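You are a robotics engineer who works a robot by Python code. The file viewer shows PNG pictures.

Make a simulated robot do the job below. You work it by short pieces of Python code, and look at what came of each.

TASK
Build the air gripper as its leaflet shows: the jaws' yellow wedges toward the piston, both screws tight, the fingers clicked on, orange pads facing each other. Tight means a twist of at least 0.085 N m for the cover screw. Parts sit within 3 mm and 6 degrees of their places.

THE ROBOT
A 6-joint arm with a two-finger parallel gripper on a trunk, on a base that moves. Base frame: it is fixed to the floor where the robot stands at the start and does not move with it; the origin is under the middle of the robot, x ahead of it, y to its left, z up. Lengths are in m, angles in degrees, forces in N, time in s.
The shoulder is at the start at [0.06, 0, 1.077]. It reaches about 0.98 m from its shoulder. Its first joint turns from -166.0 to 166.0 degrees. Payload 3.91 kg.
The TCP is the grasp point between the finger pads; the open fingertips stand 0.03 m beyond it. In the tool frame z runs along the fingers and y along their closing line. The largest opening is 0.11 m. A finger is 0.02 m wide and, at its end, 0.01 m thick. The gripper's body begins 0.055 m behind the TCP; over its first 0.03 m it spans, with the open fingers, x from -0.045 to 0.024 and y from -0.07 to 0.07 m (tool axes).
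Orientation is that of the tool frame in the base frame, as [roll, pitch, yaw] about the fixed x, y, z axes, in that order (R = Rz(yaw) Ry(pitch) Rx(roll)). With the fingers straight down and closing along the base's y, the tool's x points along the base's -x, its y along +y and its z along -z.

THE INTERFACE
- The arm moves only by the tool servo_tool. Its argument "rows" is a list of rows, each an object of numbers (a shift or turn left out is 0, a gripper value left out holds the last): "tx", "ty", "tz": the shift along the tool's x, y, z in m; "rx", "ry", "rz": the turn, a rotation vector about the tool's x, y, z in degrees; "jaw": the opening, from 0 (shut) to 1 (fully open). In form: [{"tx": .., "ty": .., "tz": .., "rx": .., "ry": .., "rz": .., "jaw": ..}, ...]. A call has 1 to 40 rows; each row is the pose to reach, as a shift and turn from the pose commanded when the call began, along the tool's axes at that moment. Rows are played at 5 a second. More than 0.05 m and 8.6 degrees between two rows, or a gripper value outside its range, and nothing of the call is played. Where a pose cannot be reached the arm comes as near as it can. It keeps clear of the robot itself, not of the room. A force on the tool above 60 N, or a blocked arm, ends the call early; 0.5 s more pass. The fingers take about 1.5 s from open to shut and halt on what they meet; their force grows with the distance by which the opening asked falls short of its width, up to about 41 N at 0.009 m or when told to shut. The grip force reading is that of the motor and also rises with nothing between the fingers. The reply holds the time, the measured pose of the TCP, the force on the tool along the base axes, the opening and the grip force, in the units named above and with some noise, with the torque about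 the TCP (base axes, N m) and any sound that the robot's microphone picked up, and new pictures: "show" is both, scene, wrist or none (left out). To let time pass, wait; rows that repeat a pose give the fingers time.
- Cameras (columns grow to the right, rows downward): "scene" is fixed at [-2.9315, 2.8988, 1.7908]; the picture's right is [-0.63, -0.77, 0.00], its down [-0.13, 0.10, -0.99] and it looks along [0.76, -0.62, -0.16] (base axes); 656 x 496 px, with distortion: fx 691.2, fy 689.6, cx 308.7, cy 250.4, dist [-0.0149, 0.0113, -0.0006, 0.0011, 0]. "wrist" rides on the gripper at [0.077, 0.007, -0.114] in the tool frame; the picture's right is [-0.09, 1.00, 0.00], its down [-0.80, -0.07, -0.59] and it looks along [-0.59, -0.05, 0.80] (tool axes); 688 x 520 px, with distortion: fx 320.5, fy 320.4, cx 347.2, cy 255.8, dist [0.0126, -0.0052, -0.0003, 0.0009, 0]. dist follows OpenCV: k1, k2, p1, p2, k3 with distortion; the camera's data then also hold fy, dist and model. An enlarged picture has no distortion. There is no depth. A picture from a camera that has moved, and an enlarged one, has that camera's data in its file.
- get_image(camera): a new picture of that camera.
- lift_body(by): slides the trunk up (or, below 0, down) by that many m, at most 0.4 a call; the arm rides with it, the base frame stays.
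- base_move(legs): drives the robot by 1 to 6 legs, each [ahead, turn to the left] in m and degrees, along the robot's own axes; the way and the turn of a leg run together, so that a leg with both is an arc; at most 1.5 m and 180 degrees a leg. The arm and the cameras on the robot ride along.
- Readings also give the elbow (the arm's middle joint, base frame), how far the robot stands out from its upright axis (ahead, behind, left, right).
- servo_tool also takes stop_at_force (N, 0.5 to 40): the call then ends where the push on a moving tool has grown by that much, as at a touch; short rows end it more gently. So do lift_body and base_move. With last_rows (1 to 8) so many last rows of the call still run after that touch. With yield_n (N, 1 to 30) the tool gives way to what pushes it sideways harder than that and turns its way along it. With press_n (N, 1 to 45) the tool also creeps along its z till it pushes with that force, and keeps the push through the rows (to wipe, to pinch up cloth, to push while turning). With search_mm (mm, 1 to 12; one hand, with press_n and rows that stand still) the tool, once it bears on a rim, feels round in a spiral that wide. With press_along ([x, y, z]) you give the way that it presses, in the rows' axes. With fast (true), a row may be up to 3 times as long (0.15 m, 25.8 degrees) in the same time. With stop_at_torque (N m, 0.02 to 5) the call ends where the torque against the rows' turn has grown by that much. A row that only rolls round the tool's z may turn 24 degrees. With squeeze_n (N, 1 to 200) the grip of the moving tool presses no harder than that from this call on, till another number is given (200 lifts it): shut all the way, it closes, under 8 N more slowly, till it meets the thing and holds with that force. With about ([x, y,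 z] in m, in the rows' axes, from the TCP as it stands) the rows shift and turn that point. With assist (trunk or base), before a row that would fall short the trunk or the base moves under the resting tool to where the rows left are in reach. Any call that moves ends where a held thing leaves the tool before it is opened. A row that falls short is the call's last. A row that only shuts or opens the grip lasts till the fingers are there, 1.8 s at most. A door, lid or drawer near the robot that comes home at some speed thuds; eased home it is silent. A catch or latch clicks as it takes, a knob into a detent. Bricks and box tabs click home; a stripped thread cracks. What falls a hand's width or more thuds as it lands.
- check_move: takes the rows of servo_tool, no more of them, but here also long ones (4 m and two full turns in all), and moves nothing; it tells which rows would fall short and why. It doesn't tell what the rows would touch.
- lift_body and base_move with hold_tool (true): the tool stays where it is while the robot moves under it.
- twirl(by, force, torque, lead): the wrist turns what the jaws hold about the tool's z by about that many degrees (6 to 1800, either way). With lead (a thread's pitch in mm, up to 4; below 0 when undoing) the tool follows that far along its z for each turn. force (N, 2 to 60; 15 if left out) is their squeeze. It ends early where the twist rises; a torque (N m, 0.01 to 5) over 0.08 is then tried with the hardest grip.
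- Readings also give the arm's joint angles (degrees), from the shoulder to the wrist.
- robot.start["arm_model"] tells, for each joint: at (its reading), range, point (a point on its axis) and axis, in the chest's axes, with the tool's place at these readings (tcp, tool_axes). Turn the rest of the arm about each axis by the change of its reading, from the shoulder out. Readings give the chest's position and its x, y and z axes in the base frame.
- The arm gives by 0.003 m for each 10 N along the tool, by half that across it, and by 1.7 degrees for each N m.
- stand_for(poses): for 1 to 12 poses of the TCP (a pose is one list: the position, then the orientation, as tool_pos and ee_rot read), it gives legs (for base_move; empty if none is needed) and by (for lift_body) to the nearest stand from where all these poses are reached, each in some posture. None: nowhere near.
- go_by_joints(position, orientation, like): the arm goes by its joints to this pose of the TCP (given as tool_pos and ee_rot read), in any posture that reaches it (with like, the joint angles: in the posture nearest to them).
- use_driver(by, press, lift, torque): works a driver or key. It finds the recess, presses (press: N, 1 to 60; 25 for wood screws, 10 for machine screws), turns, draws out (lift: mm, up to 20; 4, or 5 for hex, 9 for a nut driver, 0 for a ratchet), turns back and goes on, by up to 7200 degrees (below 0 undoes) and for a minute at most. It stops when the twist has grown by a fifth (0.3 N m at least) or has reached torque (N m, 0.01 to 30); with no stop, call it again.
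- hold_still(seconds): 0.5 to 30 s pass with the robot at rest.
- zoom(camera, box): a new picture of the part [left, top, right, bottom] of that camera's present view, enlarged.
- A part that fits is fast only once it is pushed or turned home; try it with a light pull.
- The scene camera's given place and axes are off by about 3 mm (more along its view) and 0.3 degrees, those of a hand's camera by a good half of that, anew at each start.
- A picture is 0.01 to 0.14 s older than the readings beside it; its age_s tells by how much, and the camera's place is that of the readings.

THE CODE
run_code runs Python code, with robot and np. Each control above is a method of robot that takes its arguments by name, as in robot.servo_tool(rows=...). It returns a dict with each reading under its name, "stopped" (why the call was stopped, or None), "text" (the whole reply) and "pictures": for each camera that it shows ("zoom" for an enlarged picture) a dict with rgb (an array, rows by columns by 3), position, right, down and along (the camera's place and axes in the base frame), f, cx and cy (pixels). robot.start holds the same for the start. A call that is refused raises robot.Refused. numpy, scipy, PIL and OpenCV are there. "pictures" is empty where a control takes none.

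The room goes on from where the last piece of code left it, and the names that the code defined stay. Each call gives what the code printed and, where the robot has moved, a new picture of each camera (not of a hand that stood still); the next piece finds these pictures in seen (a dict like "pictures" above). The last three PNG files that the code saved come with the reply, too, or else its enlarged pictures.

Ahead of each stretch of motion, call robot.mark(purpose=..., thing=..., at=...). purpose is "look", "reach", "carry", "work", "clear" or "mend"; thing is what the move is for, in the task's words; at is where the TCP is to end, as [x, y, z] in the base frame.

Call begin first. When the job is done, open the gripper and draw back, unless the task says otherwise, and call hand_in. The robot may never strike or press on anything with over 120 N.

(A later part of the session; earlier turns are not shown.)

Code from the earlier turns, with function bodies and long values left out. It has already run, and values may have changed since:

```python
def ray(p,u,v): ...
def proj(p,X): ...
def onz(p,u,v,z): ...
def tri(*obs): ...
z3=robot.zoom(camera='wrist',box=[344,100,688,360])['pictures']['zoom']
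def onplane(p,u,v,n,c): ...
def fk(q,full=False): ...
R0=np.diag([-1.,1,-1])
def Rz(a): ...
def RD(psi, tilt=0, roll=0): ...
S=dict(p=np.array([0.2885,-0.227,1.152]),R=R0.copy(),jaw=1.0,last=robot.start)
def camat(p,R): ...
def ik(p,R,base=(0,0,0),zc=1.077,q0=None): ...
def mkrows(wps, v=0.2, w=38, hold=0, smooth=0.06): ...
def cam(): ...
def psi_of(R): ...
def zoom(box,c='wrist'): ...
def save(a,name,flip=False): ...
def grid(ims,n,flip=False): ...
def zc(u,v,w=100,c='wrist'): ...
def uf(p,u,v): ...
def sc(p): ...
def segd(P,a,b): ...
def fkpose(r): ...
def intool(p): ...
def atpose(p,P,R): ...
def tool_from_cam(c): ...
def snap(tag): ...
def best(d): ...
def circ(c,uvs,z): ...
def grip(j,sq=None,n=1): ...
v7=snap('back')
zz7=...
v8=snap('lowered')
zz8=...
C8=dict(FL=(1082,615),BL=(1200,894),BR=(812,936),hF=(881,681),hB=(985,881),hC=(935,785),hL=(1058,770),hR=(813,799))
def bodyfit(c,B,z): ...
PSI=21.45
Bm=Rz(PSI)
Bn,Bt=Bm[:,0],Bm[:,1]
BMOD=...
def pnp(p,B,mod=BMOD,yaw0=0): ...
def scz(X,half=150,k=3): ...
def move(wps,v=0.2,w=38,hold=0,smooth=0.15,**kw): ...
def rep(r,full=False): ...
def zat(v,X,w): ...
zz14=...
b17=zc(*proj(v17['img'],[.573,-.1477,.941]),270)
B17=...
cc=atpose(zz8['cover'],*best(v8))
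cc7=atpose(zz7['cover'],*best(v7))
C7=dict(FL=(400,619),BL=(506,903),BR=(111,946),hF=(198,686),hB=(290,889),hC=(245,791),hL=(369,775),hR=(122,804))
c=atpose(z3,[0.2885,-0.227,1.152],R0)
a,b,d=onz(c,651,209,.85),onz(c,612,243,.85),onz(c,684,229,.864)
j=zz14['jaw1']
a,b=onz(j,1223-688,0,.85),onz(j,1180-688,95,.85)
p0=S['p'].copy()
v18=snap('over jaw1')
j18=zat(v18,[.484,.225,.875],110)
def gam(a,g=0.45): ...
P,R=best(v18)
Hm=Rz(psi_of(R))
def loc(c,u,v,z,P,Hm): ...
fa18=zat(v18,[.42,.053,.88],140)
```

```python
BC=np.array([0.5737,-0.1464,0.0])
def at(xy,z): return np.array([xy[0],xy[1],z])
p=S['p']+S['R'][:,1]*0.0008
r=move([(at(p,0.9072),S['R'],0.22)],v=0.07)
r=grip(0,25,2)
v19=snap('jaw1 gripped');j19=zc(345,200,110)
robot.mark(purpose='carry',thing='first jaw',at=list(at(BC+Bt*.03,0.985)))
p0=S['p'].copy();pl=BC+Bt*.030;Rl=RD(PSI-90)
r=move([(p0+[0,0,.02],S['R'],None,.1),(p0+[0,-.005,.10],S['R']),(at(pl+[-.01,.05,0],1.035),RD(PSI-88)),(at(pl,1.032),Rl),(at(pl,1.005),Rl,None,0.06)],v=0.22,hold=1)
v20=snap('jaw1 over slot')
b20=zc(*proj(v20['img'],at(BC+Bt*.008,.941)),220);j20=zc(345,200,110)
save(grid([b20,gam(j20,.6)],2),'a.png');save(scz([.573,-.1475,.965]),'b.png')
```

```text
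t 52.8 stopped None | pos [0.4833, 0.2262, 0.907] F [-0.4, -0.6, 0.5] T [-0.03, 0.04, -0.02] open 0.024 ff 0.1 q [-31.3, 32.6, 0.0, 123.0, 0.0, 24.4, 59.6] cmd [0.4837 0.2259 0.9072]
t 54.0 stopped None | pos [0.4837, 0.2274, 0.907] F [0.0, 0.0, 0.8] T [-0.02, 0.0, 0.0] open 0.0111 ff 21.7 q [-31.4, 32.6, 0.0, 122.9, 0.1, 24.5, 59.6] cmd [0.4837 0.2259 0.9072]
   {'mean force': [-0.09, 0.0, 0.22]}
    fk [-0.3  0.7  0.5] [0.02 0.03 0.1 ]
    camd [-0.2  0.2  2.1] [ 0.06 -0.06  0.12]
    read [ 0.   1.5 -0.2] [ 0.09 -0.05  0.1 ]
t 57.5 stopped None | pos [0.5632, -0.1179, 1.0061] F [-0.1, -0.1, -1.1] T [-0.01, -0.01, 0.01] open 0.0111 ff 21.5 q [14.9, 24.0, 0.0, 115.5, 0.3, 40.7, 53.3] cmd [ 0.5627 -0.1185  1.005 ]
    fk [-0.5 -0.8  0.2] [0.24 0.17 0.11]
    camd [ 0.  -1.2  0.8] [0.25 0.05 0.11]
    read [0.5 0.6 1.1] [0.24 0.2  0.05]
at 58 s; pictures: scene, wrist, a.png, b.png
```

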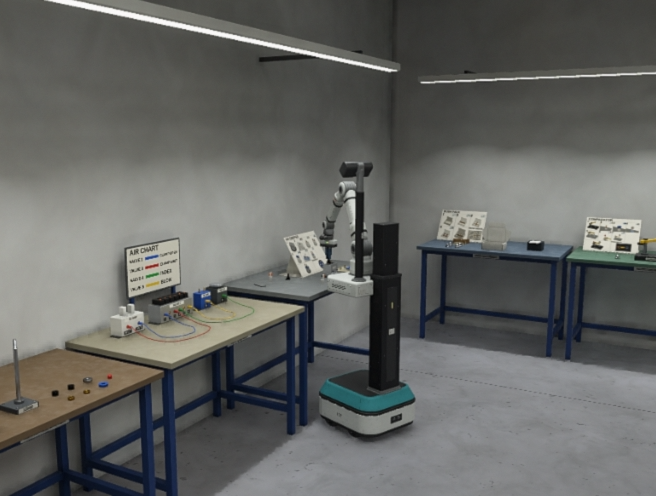

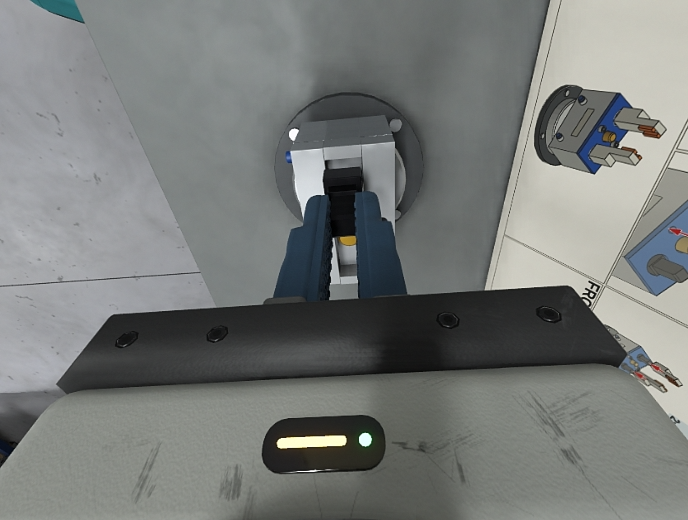

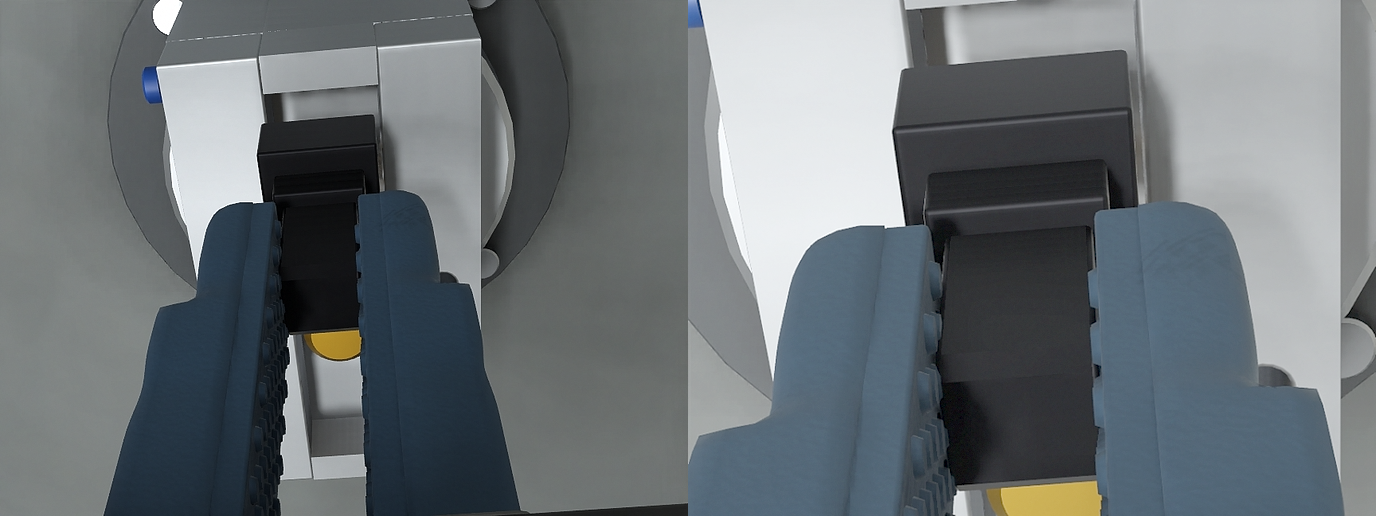

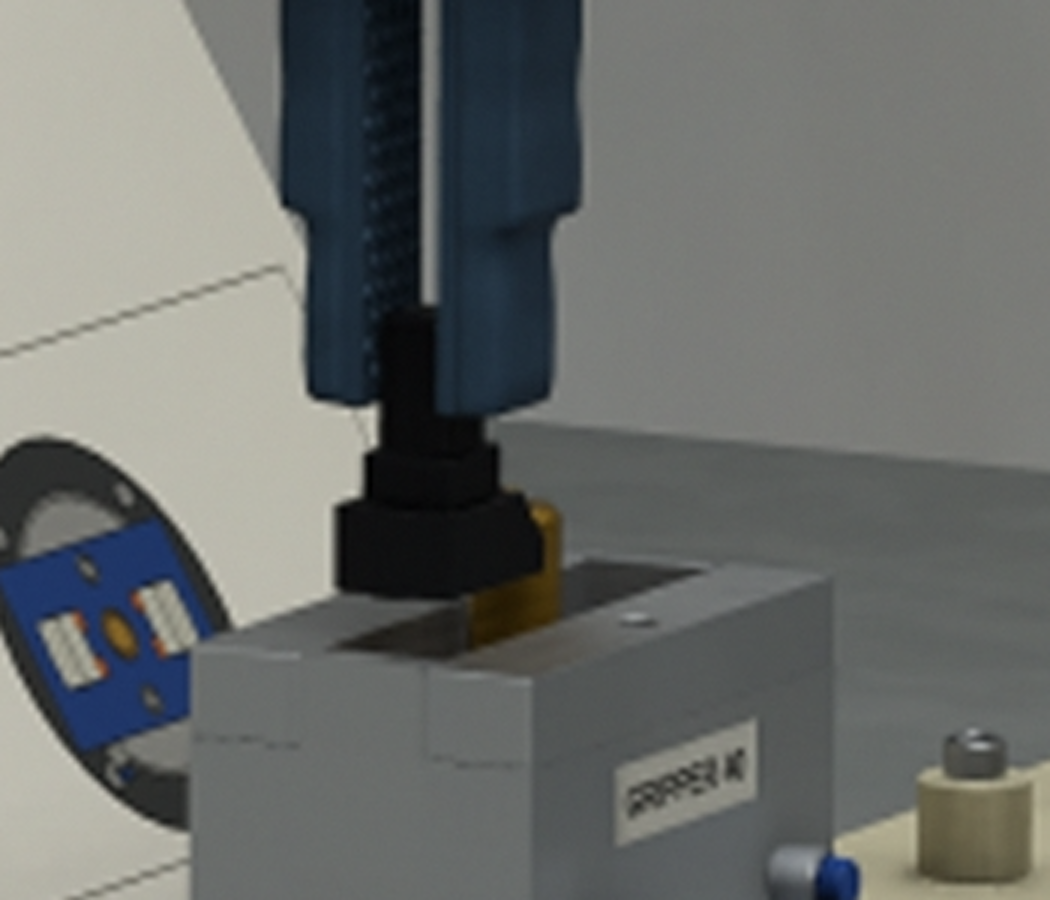

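```python
BMOD.update(eFR=(-10.65,-49.6,0),eFL=(-10.65,49.6,0),eBL=(10.65,49.6,0),eBR=(10.65,-49.6,0))
B20=dict(FL=(157,66.5),BL=(481.5,38.5),sFL=(264,94),sBL=(378,85),sFR=(312,457),eFR=(313,478.5))
x=pnp(b20,B20,yaw0=90)
c=intool(j20)
for n,uvs,z in(('bottom',[(901,69),(1127,49)],.058),('base top',[(891,128),(1133,108)],.0444),('neck',[(922,212),(1109,196)],.036)):
    print(n,[(onz(c,u-688,v,z)*1000).round(2) for u,v in uvs])
print([(onz(intool(b20),*B20[k],.0652)*1000).round(2) for k in B20])
```

```text
in tool mm [-29.42   0.74  66.17] rot [-0.83 -0.67 -0.02] rms 0.8
bottom [array([ 11.5 , -10.02,  58.  ]), array([11.55, 10.02, 58.  ])]
base top [array([ 11.77, -10.01,  44.4 ]), array([11.73, 10.09, 44.4 ])]
neck [array([ 7.94, -7.47, 36.  ]), array([ 8.  ,  7.64, 36.  ])]
[array([ 20.88, -27.89,  65.2 ]), array([20.71, 29.66, 65.2 ]), array([14.25, -9.56, 65.2 ]), array([14.07, 11.1 , 65.2 ]), array([-71.99,  -9.62,  65.2 ]), array([-78.62, -10.05,  65.2 ])]
at 58 s; pictures: none, as the robot has not moved
```

```python
p=S['p']+Bn*0.0007+Bt*0.0004
r=move([(p-[0,0,.004],S['R']),(p-[0,0,.024],S['R'])],v=0.016,stop_at_force=4)
v21=snap('jaw1 in')
b21=zc(*proj(v21['img'],at(BC+Bt*.012,.941)),250)
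save(gam(b21,.7),'a.png');save(scz([.573,-.1475,.965]),'b.png')
```

```text
t 60.1 stopped stopped in row 10: the force on the tool changed by as much as was asked; the commanded pose now lies on the row's line, as far along as the tool got | pos [0.562, -0.1165, 0.9828] F [-0.6, -0.5, 0.4] T [-0.04, -0.01, 0.01] open 0.0111 ff 21.4 q [14.7, 26.3, 0.0, 116.2, 0.3, 37.7, 53.6] cmd [ 0.5632 -0.1178  0.9836]
    fk [-0.7  0.1 -0.2] [ 0.22  0.16 -0.  ]
    camd [1.  1.1 1. ] [0.3  0.02 0.09]
    read [-1.2  1.3 -0.8] [0.19 0.07 0.05]
at 60 s; pictures: scene, wrist, a.png, b.png
```

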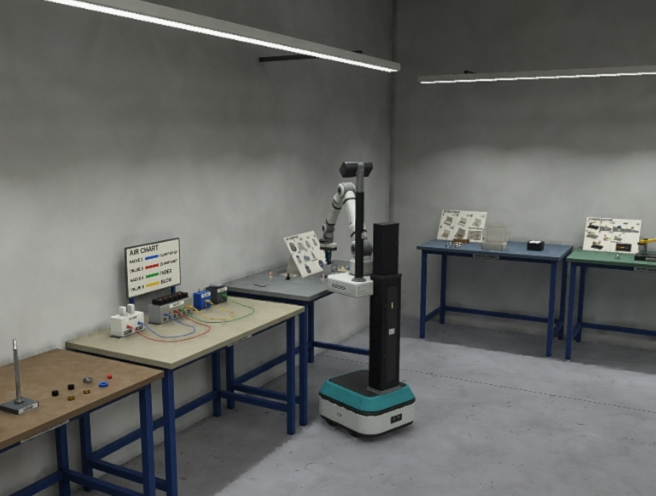

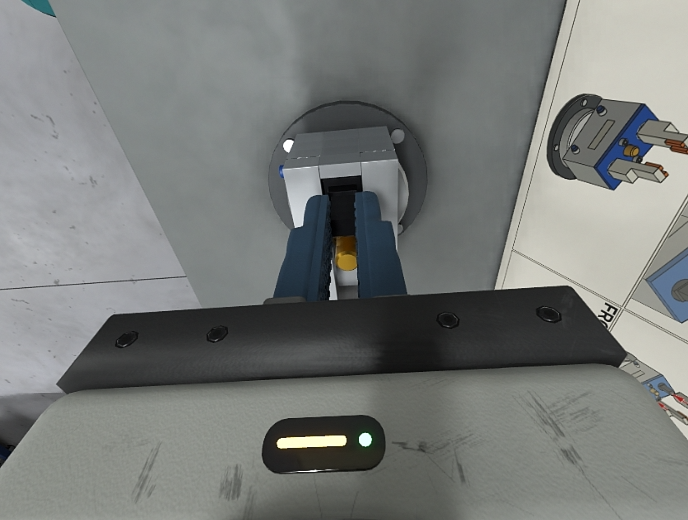

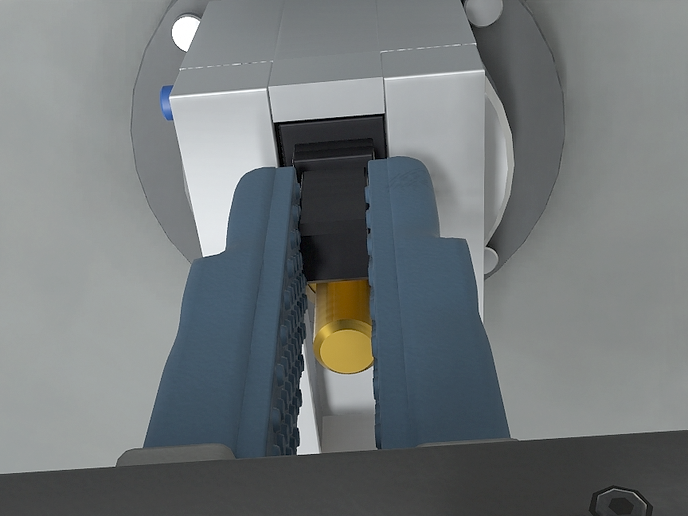

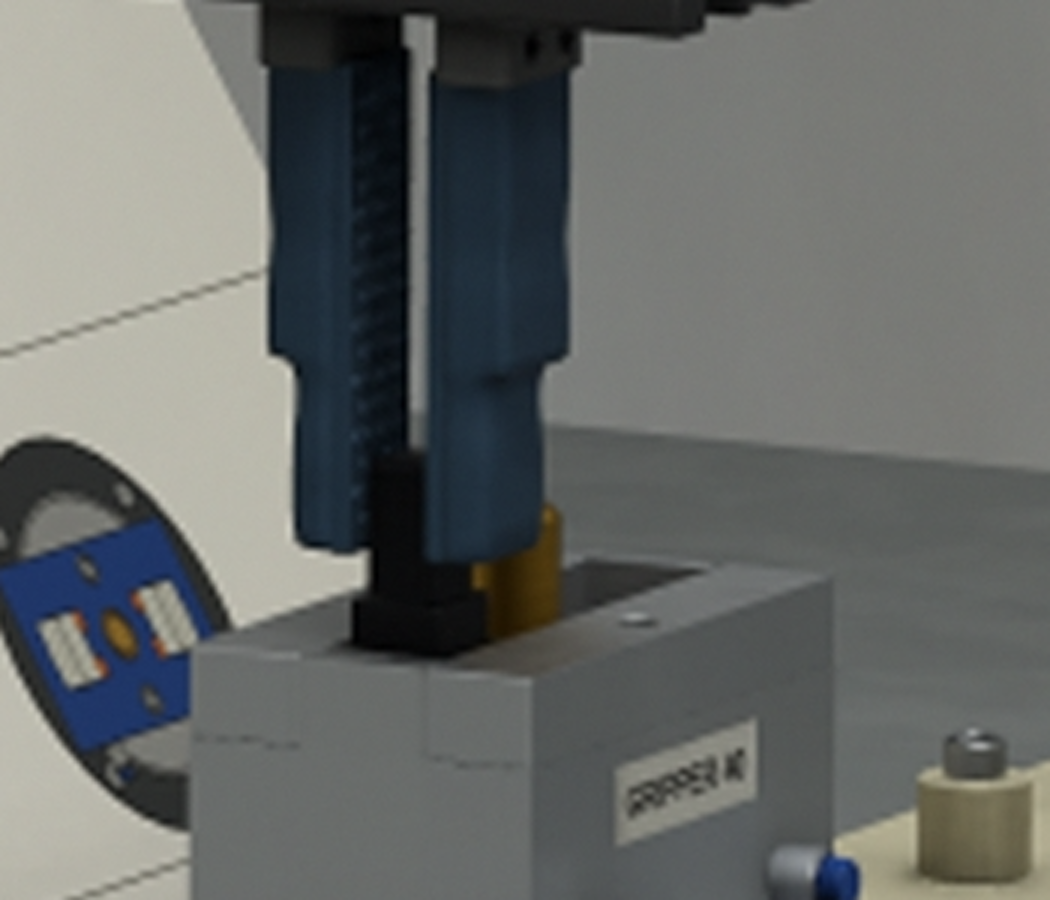

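```python
robot.mark(purpose='clear',thing='first jaw',at=list(S['p']+[0,0,.03]))
r=grip(0.2)
robot.mark(purpose='reach',thing='second jaw',at=[0.6677,0.1427,0.908])
p0=S['p'].copy()
r=move([(p0+[0,0,.03],S['R'],None,.1),(p0+[0,.01,.045],RD(-64)),([0.61,0.08,1.02],RD(15),0.3),([0.667,0.1427,0.98],RD(43.6)),([0.667,0.1427,0.94],RD(43.6),None,.1)],v=0.22,w=40)
v22=snap('over jaw2')
j22=zat(v22,[.6677,.1427,.875],110)
save(gam(j22),'a.png');save(zoom([255,215,335,295],'scene'),'b.png')
```

```text
t 60.7 stopped None | pos [0.5621, -0.1165, 0.9825] F [-0.1, 0.6, 0.1] T [-0.03, 0.03, 0.02] open 0.0222 ff 0.1 q [14.7, 26.3, 0.0, 116.2, 0.3, 37.7, 53.6] cmd [ 0.5632 -0.1178  0.9836]
   {'mean force': [-0.14, -0.22, 0.61]}
t 65.2 stopped None | pos [0.667, 0.1432, 0.9403] F [1.1, 0.5, 0.3] T [0.01, -0.03, 0.0] open 0.0335 ff 0.1 q [-14.3, 41.7, 0.0, 95.4, 0.3, 43.1, -29.5] cmd [0.667  0.1427 0.94  ]
    fk [ 0.3 -0.7  0.2] [ 0.15  0.27 -0.03]
    camd [0.8 0.2 0.8] [0.26 0.33 0.03]
    read [0.  0.5 0.3] [ 0.22  0.35 -0.  ]
at 65 s; pictures: scene, wrist, a.png, b.png
```

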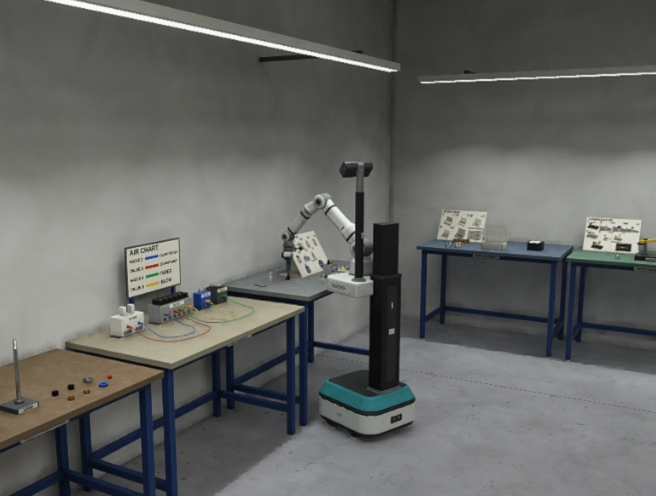

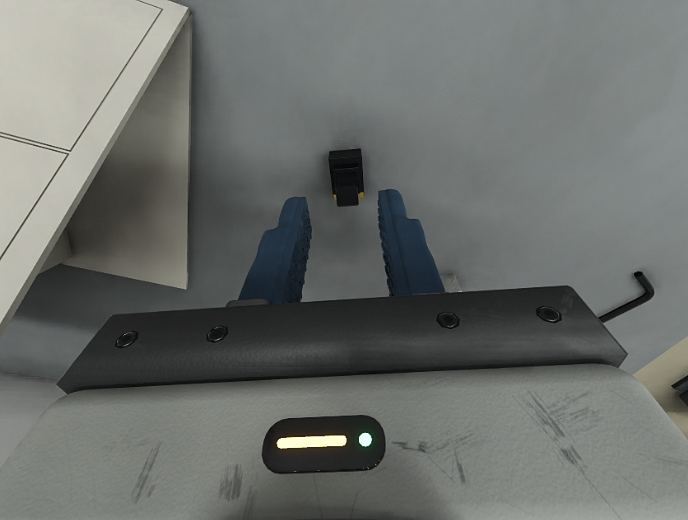

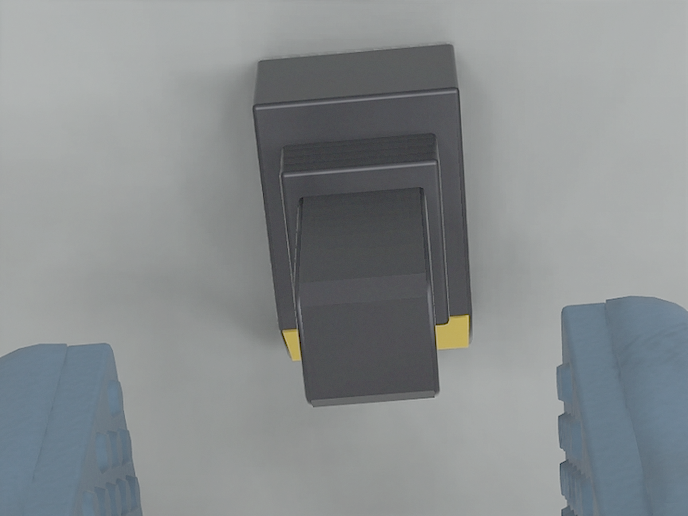

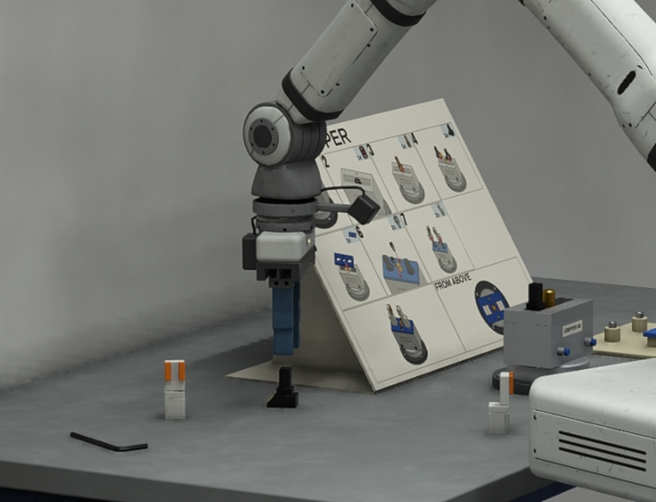

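```python
P,R=best(v22);Hm=Rz(psi_of(R))
o={}
for n,uvs,z in(('base bottom',[(257,60),(454,42)],.85),('base top',[(252,106),(459,87.5),(281,331),(471,315)],.8636),('neck',[(279,176),(440,161),(450,324)],.872),('post foot',[(298,198),(424,187)],.872)):
    o[n]=[loc(j22,u,v,z,P,Hm) for u,v in uvs];print(n,o[n])
off=np.mean(o['post foot'],0)+[6,0];print(off)
assert np.abs(off).max()<4
p=S['p']+Hm@np.r_[off*0.001*[1,.8],0]
r=move([(at(p,0.908),S['R'],0.22)],v=0.07)
r=grip(0,25,2)
v23=snap('jaw2 gripped')
robot.mark(purpose='carry',thing='second jaw',at=list(at(BC-Bt*.03,0.985)))
p0=S['p'].copy();pr=BC-Bt*.0295+Bn*.0004;Rr=RD(PSI+90)
r=move([(p0+[0,0,.02],S['R'],None,.1),(p0+[-.015,0,.07],S['R']),([0.60,0.04,1.05],RD(72)),(at(pr+[0,.01,0],1.05),RD(PSI+89)),(at(pr,1.04),Rr),(at(pr,1.004),Rr,None,0.06)],v=0.2,hold=1)
v24=snap('jaw2 over slot')
b24=zc(*proj(v24['img'],at(BC-Bt*.008,.941)),220);j24=zc(345,200,110)
save(grid([b24,gam(j24,.6)],2),'a.png');save(scz([.573,-.1475,.965]),'b.png')
```

```text
base bottom [array([-10.99,  -8.13]), array([-11.  ,  11.95])]
base top [array([-11.04,  -8.06]), array([-11.04,  11.89]), array([12.63, -7.98]), array([12.63, 11.66])]
neck [array([-7.11, -5.63]), array([-7.19,  9.52]), array([9.43, 9.39])]
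post foot [array([-4.8 , -4.09]), array([-4.8 ,  7.85])]
[1.2  1.88]
t 66.5 stopped None | pos [0.6659, 0.1458, 0.91] F [-0.6, -0.6, 0.7] T [0.05, -0.01, -0.03] open 0.0243 ff 0.0 q [-14.6, 44.8, 0.0, 95.5, 0.3, 40.0, -29.3] cmd [0.6668 0.1446 0.908 ]
t 67.7 stopped None | pos [0.666, 0.1453, 0.9102] F [-0.3, 1.1, 0.5] T [0.01, 0.0, -0.01] open 0.0113 ff 24.8 q [-14.6, 44.7, 0.0, 95.7, -0.1, 39.7, -28.9] cmd [0.6668 0.1446 0.908 ]
   {'mean force': [-0.24, 0.25, 0.5]}
    fk [-0.5 -0.7  0.8] [-0.09  0.1  -0.04]
    camd [-0.4 -0.5  1.6] [-0.11  0.2  -0.04]
    read [-0.8  0.7  2.2] [-0.07  0.07 -0.  ]
t 71.4 stopped None | pos [0.5838, -0.1735, 1.0041] F [0.0, 0.3, -1.4] T [0.01, -0.03, -0.01] open 0.0113 ff 24.5 q [20.3, 28.1, 0.0, 108.7, 0.2, 43.2, -131.6] cmd [ 0.5849 -0.1737  1.004 ]
    fk [-1.3 -0.5 -0.8] [ 0.13 -0.03 -0.31]
    camd [-0.1 -1.1  0.4] [ 0.14 -0.09 -0.25]
    read [-1.1  0.2  0.1] [ 0.13 -0.06 -0.35]
at 71 s; pictures: scene, wrist, a.png, b.png
```

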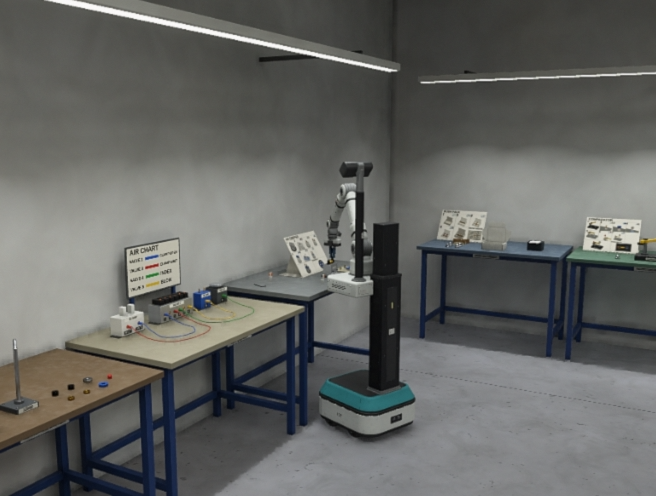

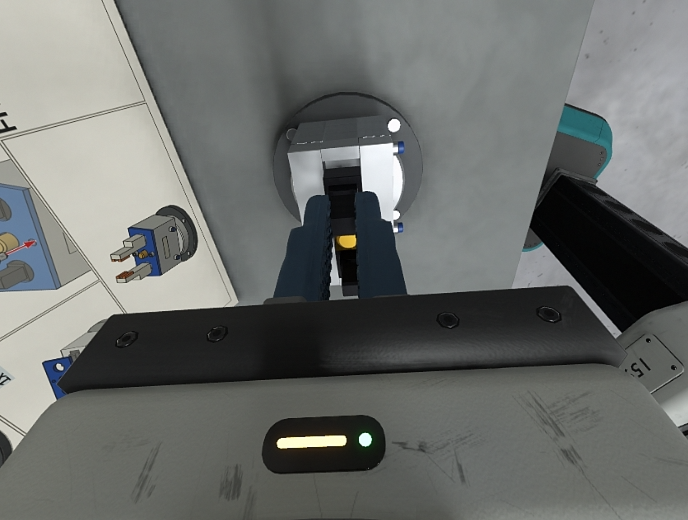

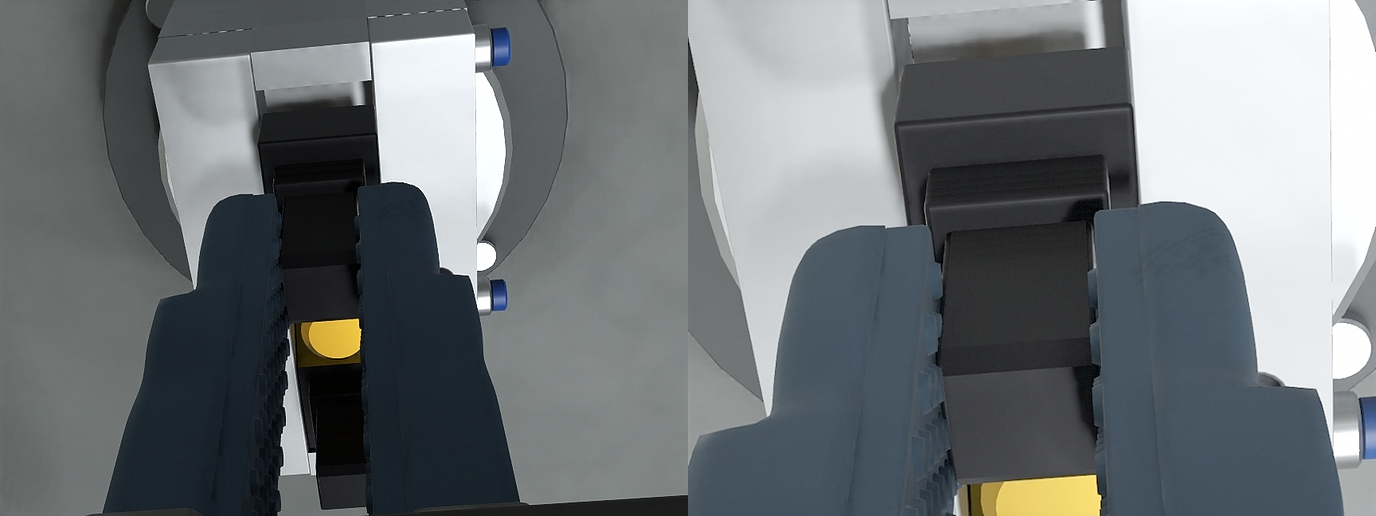

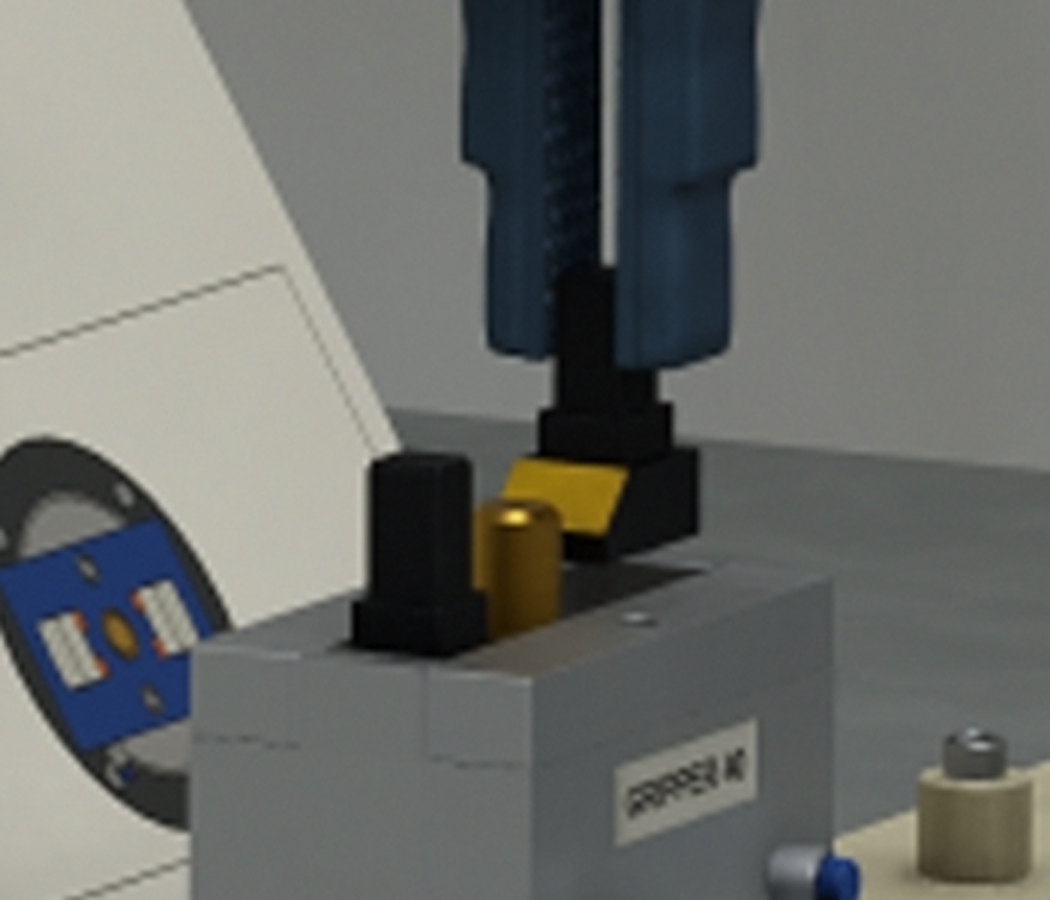

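```python
B24=dict(BR=(148,64),FR=(475.5,33),sBR=(256,91),sFR=(372,80),eBL=(309,474.5))
x=pnp(b24,B24,yaw0=-90)
c=intool(j24)
for n,uvs,z in(('bottom',[(904,66),(1128,46)],.0592),('base top',[(893,123),(1134,103)],.0456),('neck',[(923,206),(1110,190)],.0372)):
    print(n,[(onz(c,u-688,v,z)*1000).round(2) for u,v in uvs])
print([(onz(intool(b24),*B24[k],.0635)*1000).round(2) for k in B24])
```

```text
in tool mm [-29.29  -0.42  64.27] rot [ 0.65 -0.16 -0.08] rms 0.59
bottom [array([11.29, -9.85, 59.2 ]), array([11.36, 10.13, 59.2 ])]
base top [array([11.69, -9.92, 45.6 ]), array([11.66, 10.21, 45.6 ])]
neck [array([ 7.9 , -7.45, 37.2 ]), array([ 7.96,  7.75, 37.2 ])]
[array([ 20.56, -29.34,  63.5 ]), array([20.87, 28.44, 63.5 ]), array([ 14.02, -10.95,  63.5 ]), array([14.18,  9.98, 63.5 ]), array([-78.43, -10.95,  63.5 ])]
at 71 s; pictures: none, as the robot has not moved
```

```python
p=S['p']+Bn*0.0006-Bt*0.0005
r=move([(p-[0,0,.003],S['R']),(p-[0,0,.022],S['R'])],v=0.016,stop_at_force=4)
v25=snap('jaw2 in')
b25=zc(*proj(v25['img'],at(BC-Bt*.012,.941)),250)
save(gam(b25,.7),'a.png');save(scz([.573,-.1475,.965]),'b.png');save(scz([.64,-.41,.88]),'c.png')
```

```text
t 73.8 stopped stopped in row 9: the force on the tool changed by as much as was asked; the commanded pose now lies on the row's line, as far along as the tool got | pos [0.5851, -0.1737, 0.9836] F [0.0, -0.8, 0.9] T [0.01, 0.05, -0.02] open 0.0114 ff 24.1 q [20.2, 30.1, 0.0, 109.1, 0.3, 40.9, -131.6] cmd [ 0.5856 -0.174   0.9842]
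    fk [-1.1  0.6 -0.4] [ 0.22  0.04 -0.29]
    camd [ 0.8 -0.2  1. ] [ 0.06  0.02 -0.28]
    read [-0.5  0.3 -0.6] [ 0.13 -0.06 -0.35]
at 74 s; pictures: scene, wrist, a.png, b.png, c.png
```

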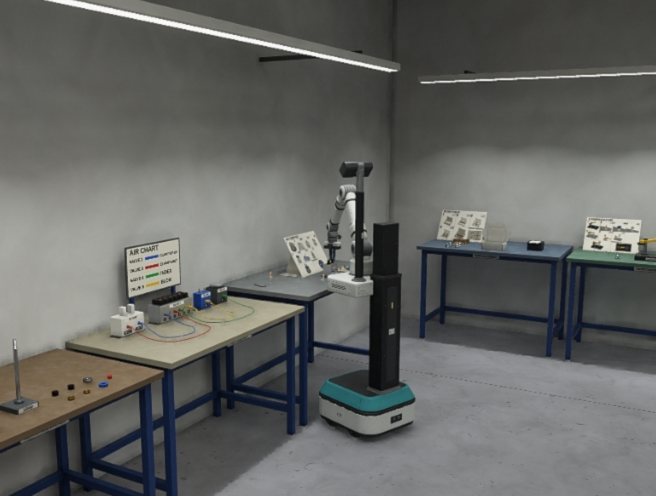

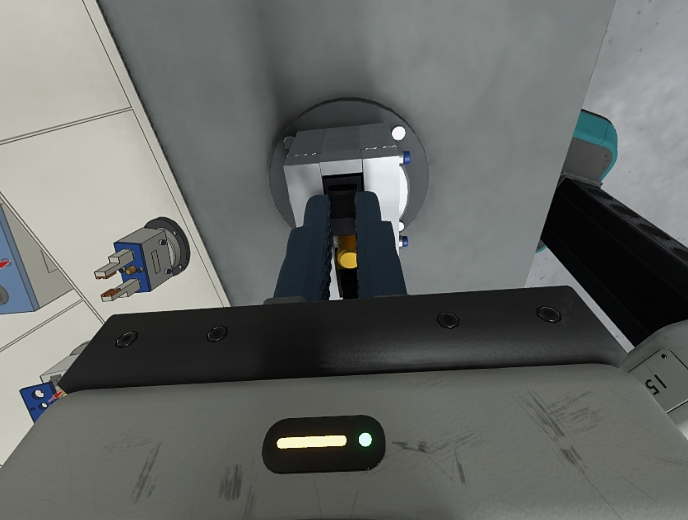

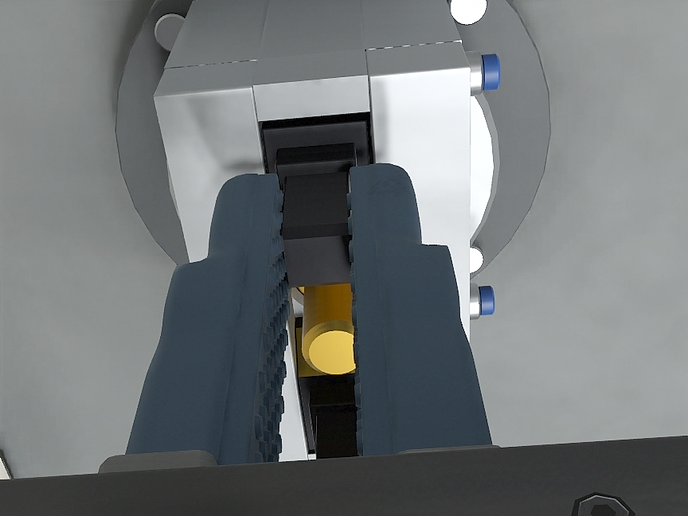

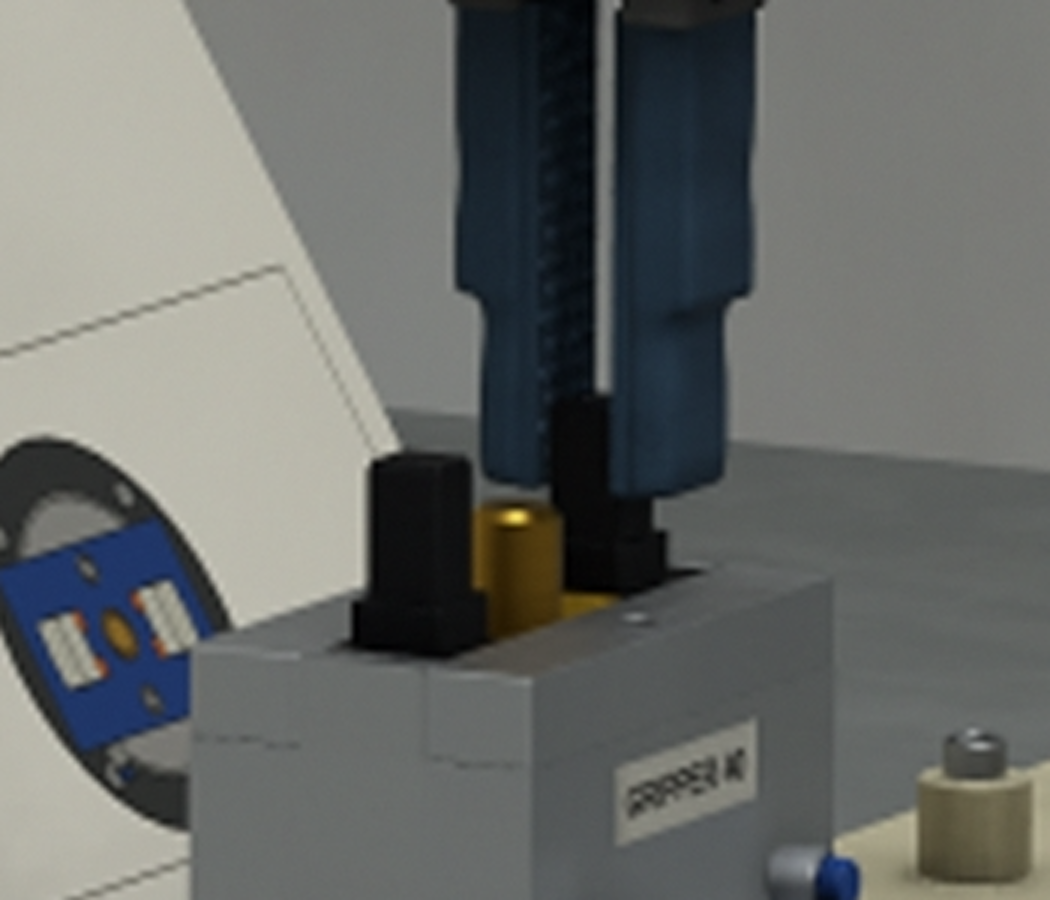

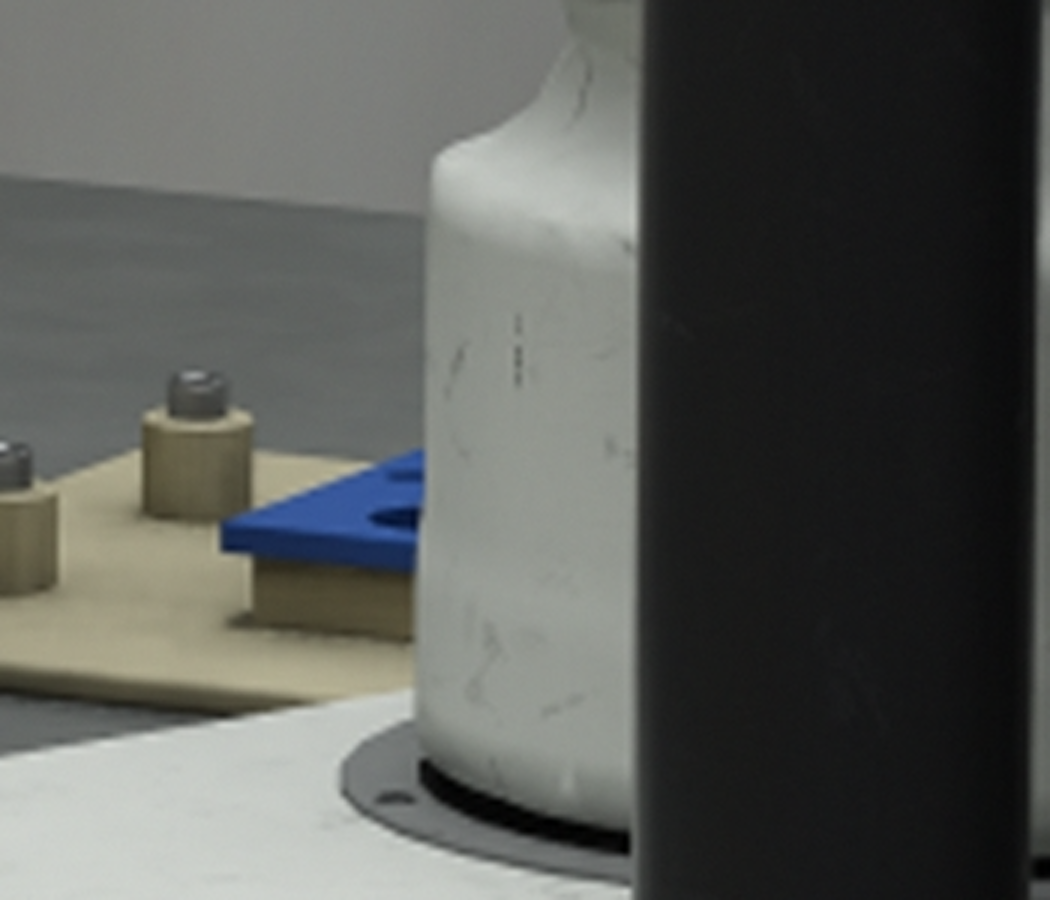

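```python
robot.mark(purpose='clear',thing='second jaw',at=list(S['p']+[0,0,.03]))
r=grip(0.2)
robot.mark(purpose='reach',thing='cover',at=[0.64,-0.411,0.899])
p0=S['p'].copy()
r=move([(p0+[0,0,.028],S['R'],None,.1),(p0+[0.002,-.012,.04],S['R'],0.25),([0.6405,-0.411,0.975],RD(PSI+90.2),0.72),([0.6405,-0.411,0.93],RD(PSI+90.2),None,.1)],v=0.2,hold=1)
v26=snap('over cover')
c26=zat(v26,[.64,-.411,.873],250)
save(c26,'a.png');save(scz([.66,-.40,.89]),'b.png')
```

```text
t 74.5 stopped None | pos [0.5853, -0.1737, 0.9832] F [-0.1, 0.2, -0.3] T [0.01, 0.01, -0.02] open 0.0222 ff 0.1 q [20.2, 30.1, 0.0, 109.1, 0.3, 40.9, -131.6] cmd [ 0.5856 -0.174   0.9842]
   {'mean force': [0.02, -0.15, 0.04]}
t 77.6 stopped None | pos [0.638, -0.4121, 0.9307] F [0.6, 1.0, 0.7] T [0.02, 0.04, 0.0] open 0.079 ff 0.1 q [38.0, 54.1, 0.0, 71.8, 0.1, 54.2, -149.6] cmd [ 0.6405 -0.411   0.93  ]
    fk [-2.2 -0.2 -0.4] [ 0.14  0.05 -0.12]
    camd [-1.  -1.3  1.5] [ 0.2   0.05 -0.13]
    read [-2.5 -1.1  0.7] [ 0.09  0.04 -0.15]
at 78 s; pictures: scene, wrist, a.png, b.png
```

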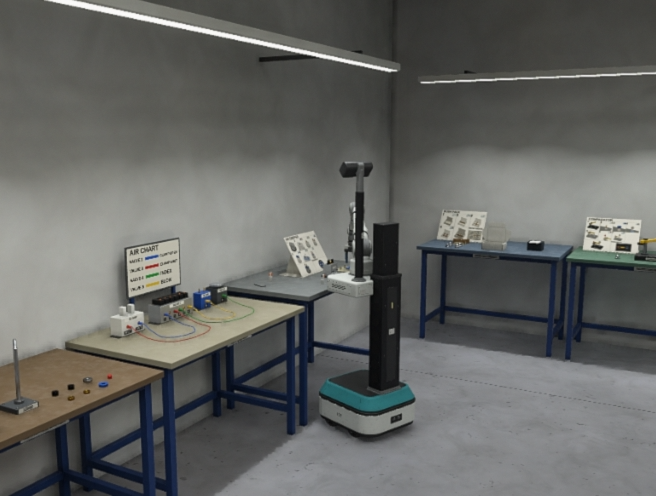

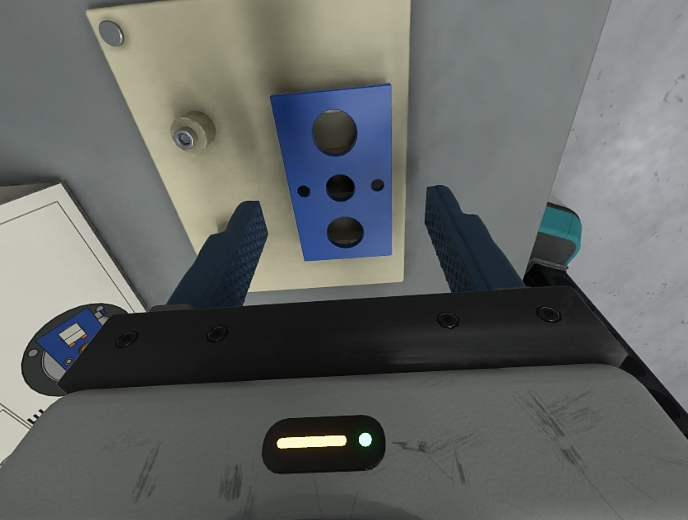

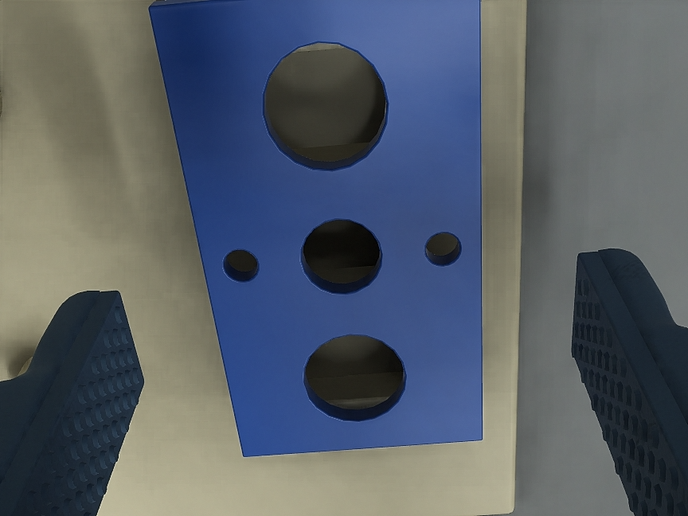

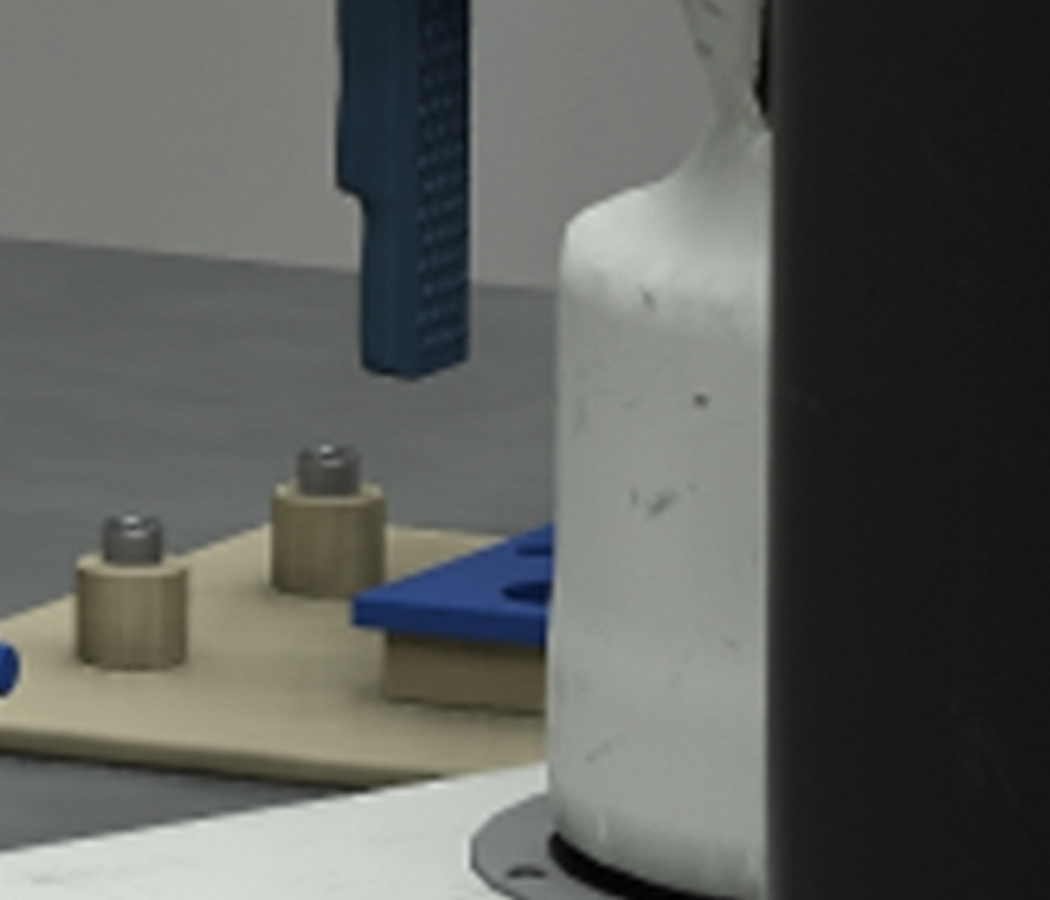

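```python
CMOD=dict(FR=(-29,-49.6,0),FL=(-29,49.6,0),BL=(29,49.6,0),BR=(29,-49.6,0),hF=(-21,0,0),hB=(21,0,0))
C26=dict(BR=(148.5,6.5),BL=(243,457),FL=(482.5,440),hB=(241,265.5),hF=(443,249))
x=pnp(c26,C26,CMOD,yaw0=-90);P,R=best(v26);print(P,P+R@x[:3],psi_of(R))
for z in (.871,.872,.873):
    print(z,{k:tuple(((Bm.T@(onz(c26,*uv,z)-P))[:2]*1000).round(1).tolist()) for k,uv in C26.items()})
for k in('hB','hF','BR'): print(k,tri((c26,*C26[k]),(cc,C8[k][0]-688,C8[k][1]-516)))
sc26=zat(v26,[.723,-.416,.876],70);save(sc26,'a.png')
```

```text
in tool mm [ 0.44 -2.03 56.53] rot [ 0.2  -0.11  0.2 ] rms 0.43
[ 0.6386 -0.4119  0.9306] [ 0.6406 -0.4114  0.8741] 111.51851665767947
0.871 {'BR': (31.6, -49.6), 'BL': (31.8, 51.8), 'FL': (-27.1, 51.7), 'hB': (23.6, 1.2), 'hF': (-19.1, 1.2)}
0.872 {'BR': (31.4, -49.7), 'BL': (31.5, 51.1), 'FL': (-26.9, 51.0), 'hB': (23.4, 0.7), 'hF': (-19.0, 0.7)}
0.873 {'BR': (31.1, -49.9), 'BL': (31.3, 50.3), 'FL': (-26.8, 50.2), 'hB': (23.3, 0.3), 'hF': (-18.9, 0.3)}
hB (array([ 0.6597, -0.4035,  0.8735]), [0.0004, 0.0004])
hF (array([ 0.6205, -0.419 ,  0.8735]), [0.0006, 0.0006])
BR (array([ 0.6854, -0.4471,  0.8731]), [0.0004, 0.0004])
at 78 s; pictures: a.png
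```

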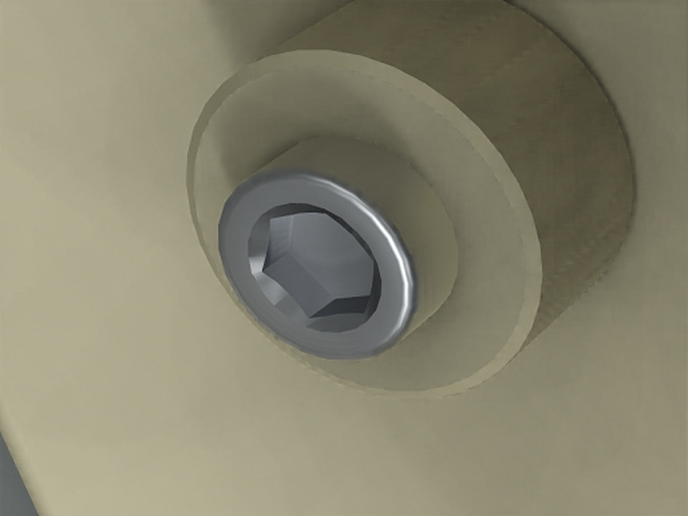

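```python
p=S['p']+Bn*0.002
r=move([(p-[0,0,.031],RD(PSI+90.1),0.62)],v=0.06)
v27=snap('at cover')
c27=zc(345,205,310);save(c27,'a.png');save(scz([.66,-.40,.89]),'b.png')
```

```text
t 79.2 stopped None | pos [0.6399, -0.4096, 0.9] F [-0.6, 0.2, 0.2] T [0.0, -0.02, 0.0] open 0.0679 ff 0.0 q [37.8, 56.9, 0.0, 71.4, 0.1, 51.8, -149.4] cmd [ 0.6424 -0.4103  0.899 ]
    fk [-1.5  0.   0.1] [ 0.14  0.05 -0.02]
    camd [-0.9 -1.  -0.3] [0.15 0.21 0.06]
    read [-2.5  0.7  1. ] [ 0.19  0.07 -0.05]
at 79 s; pictures: scene, wrist, a.png, b.png
```

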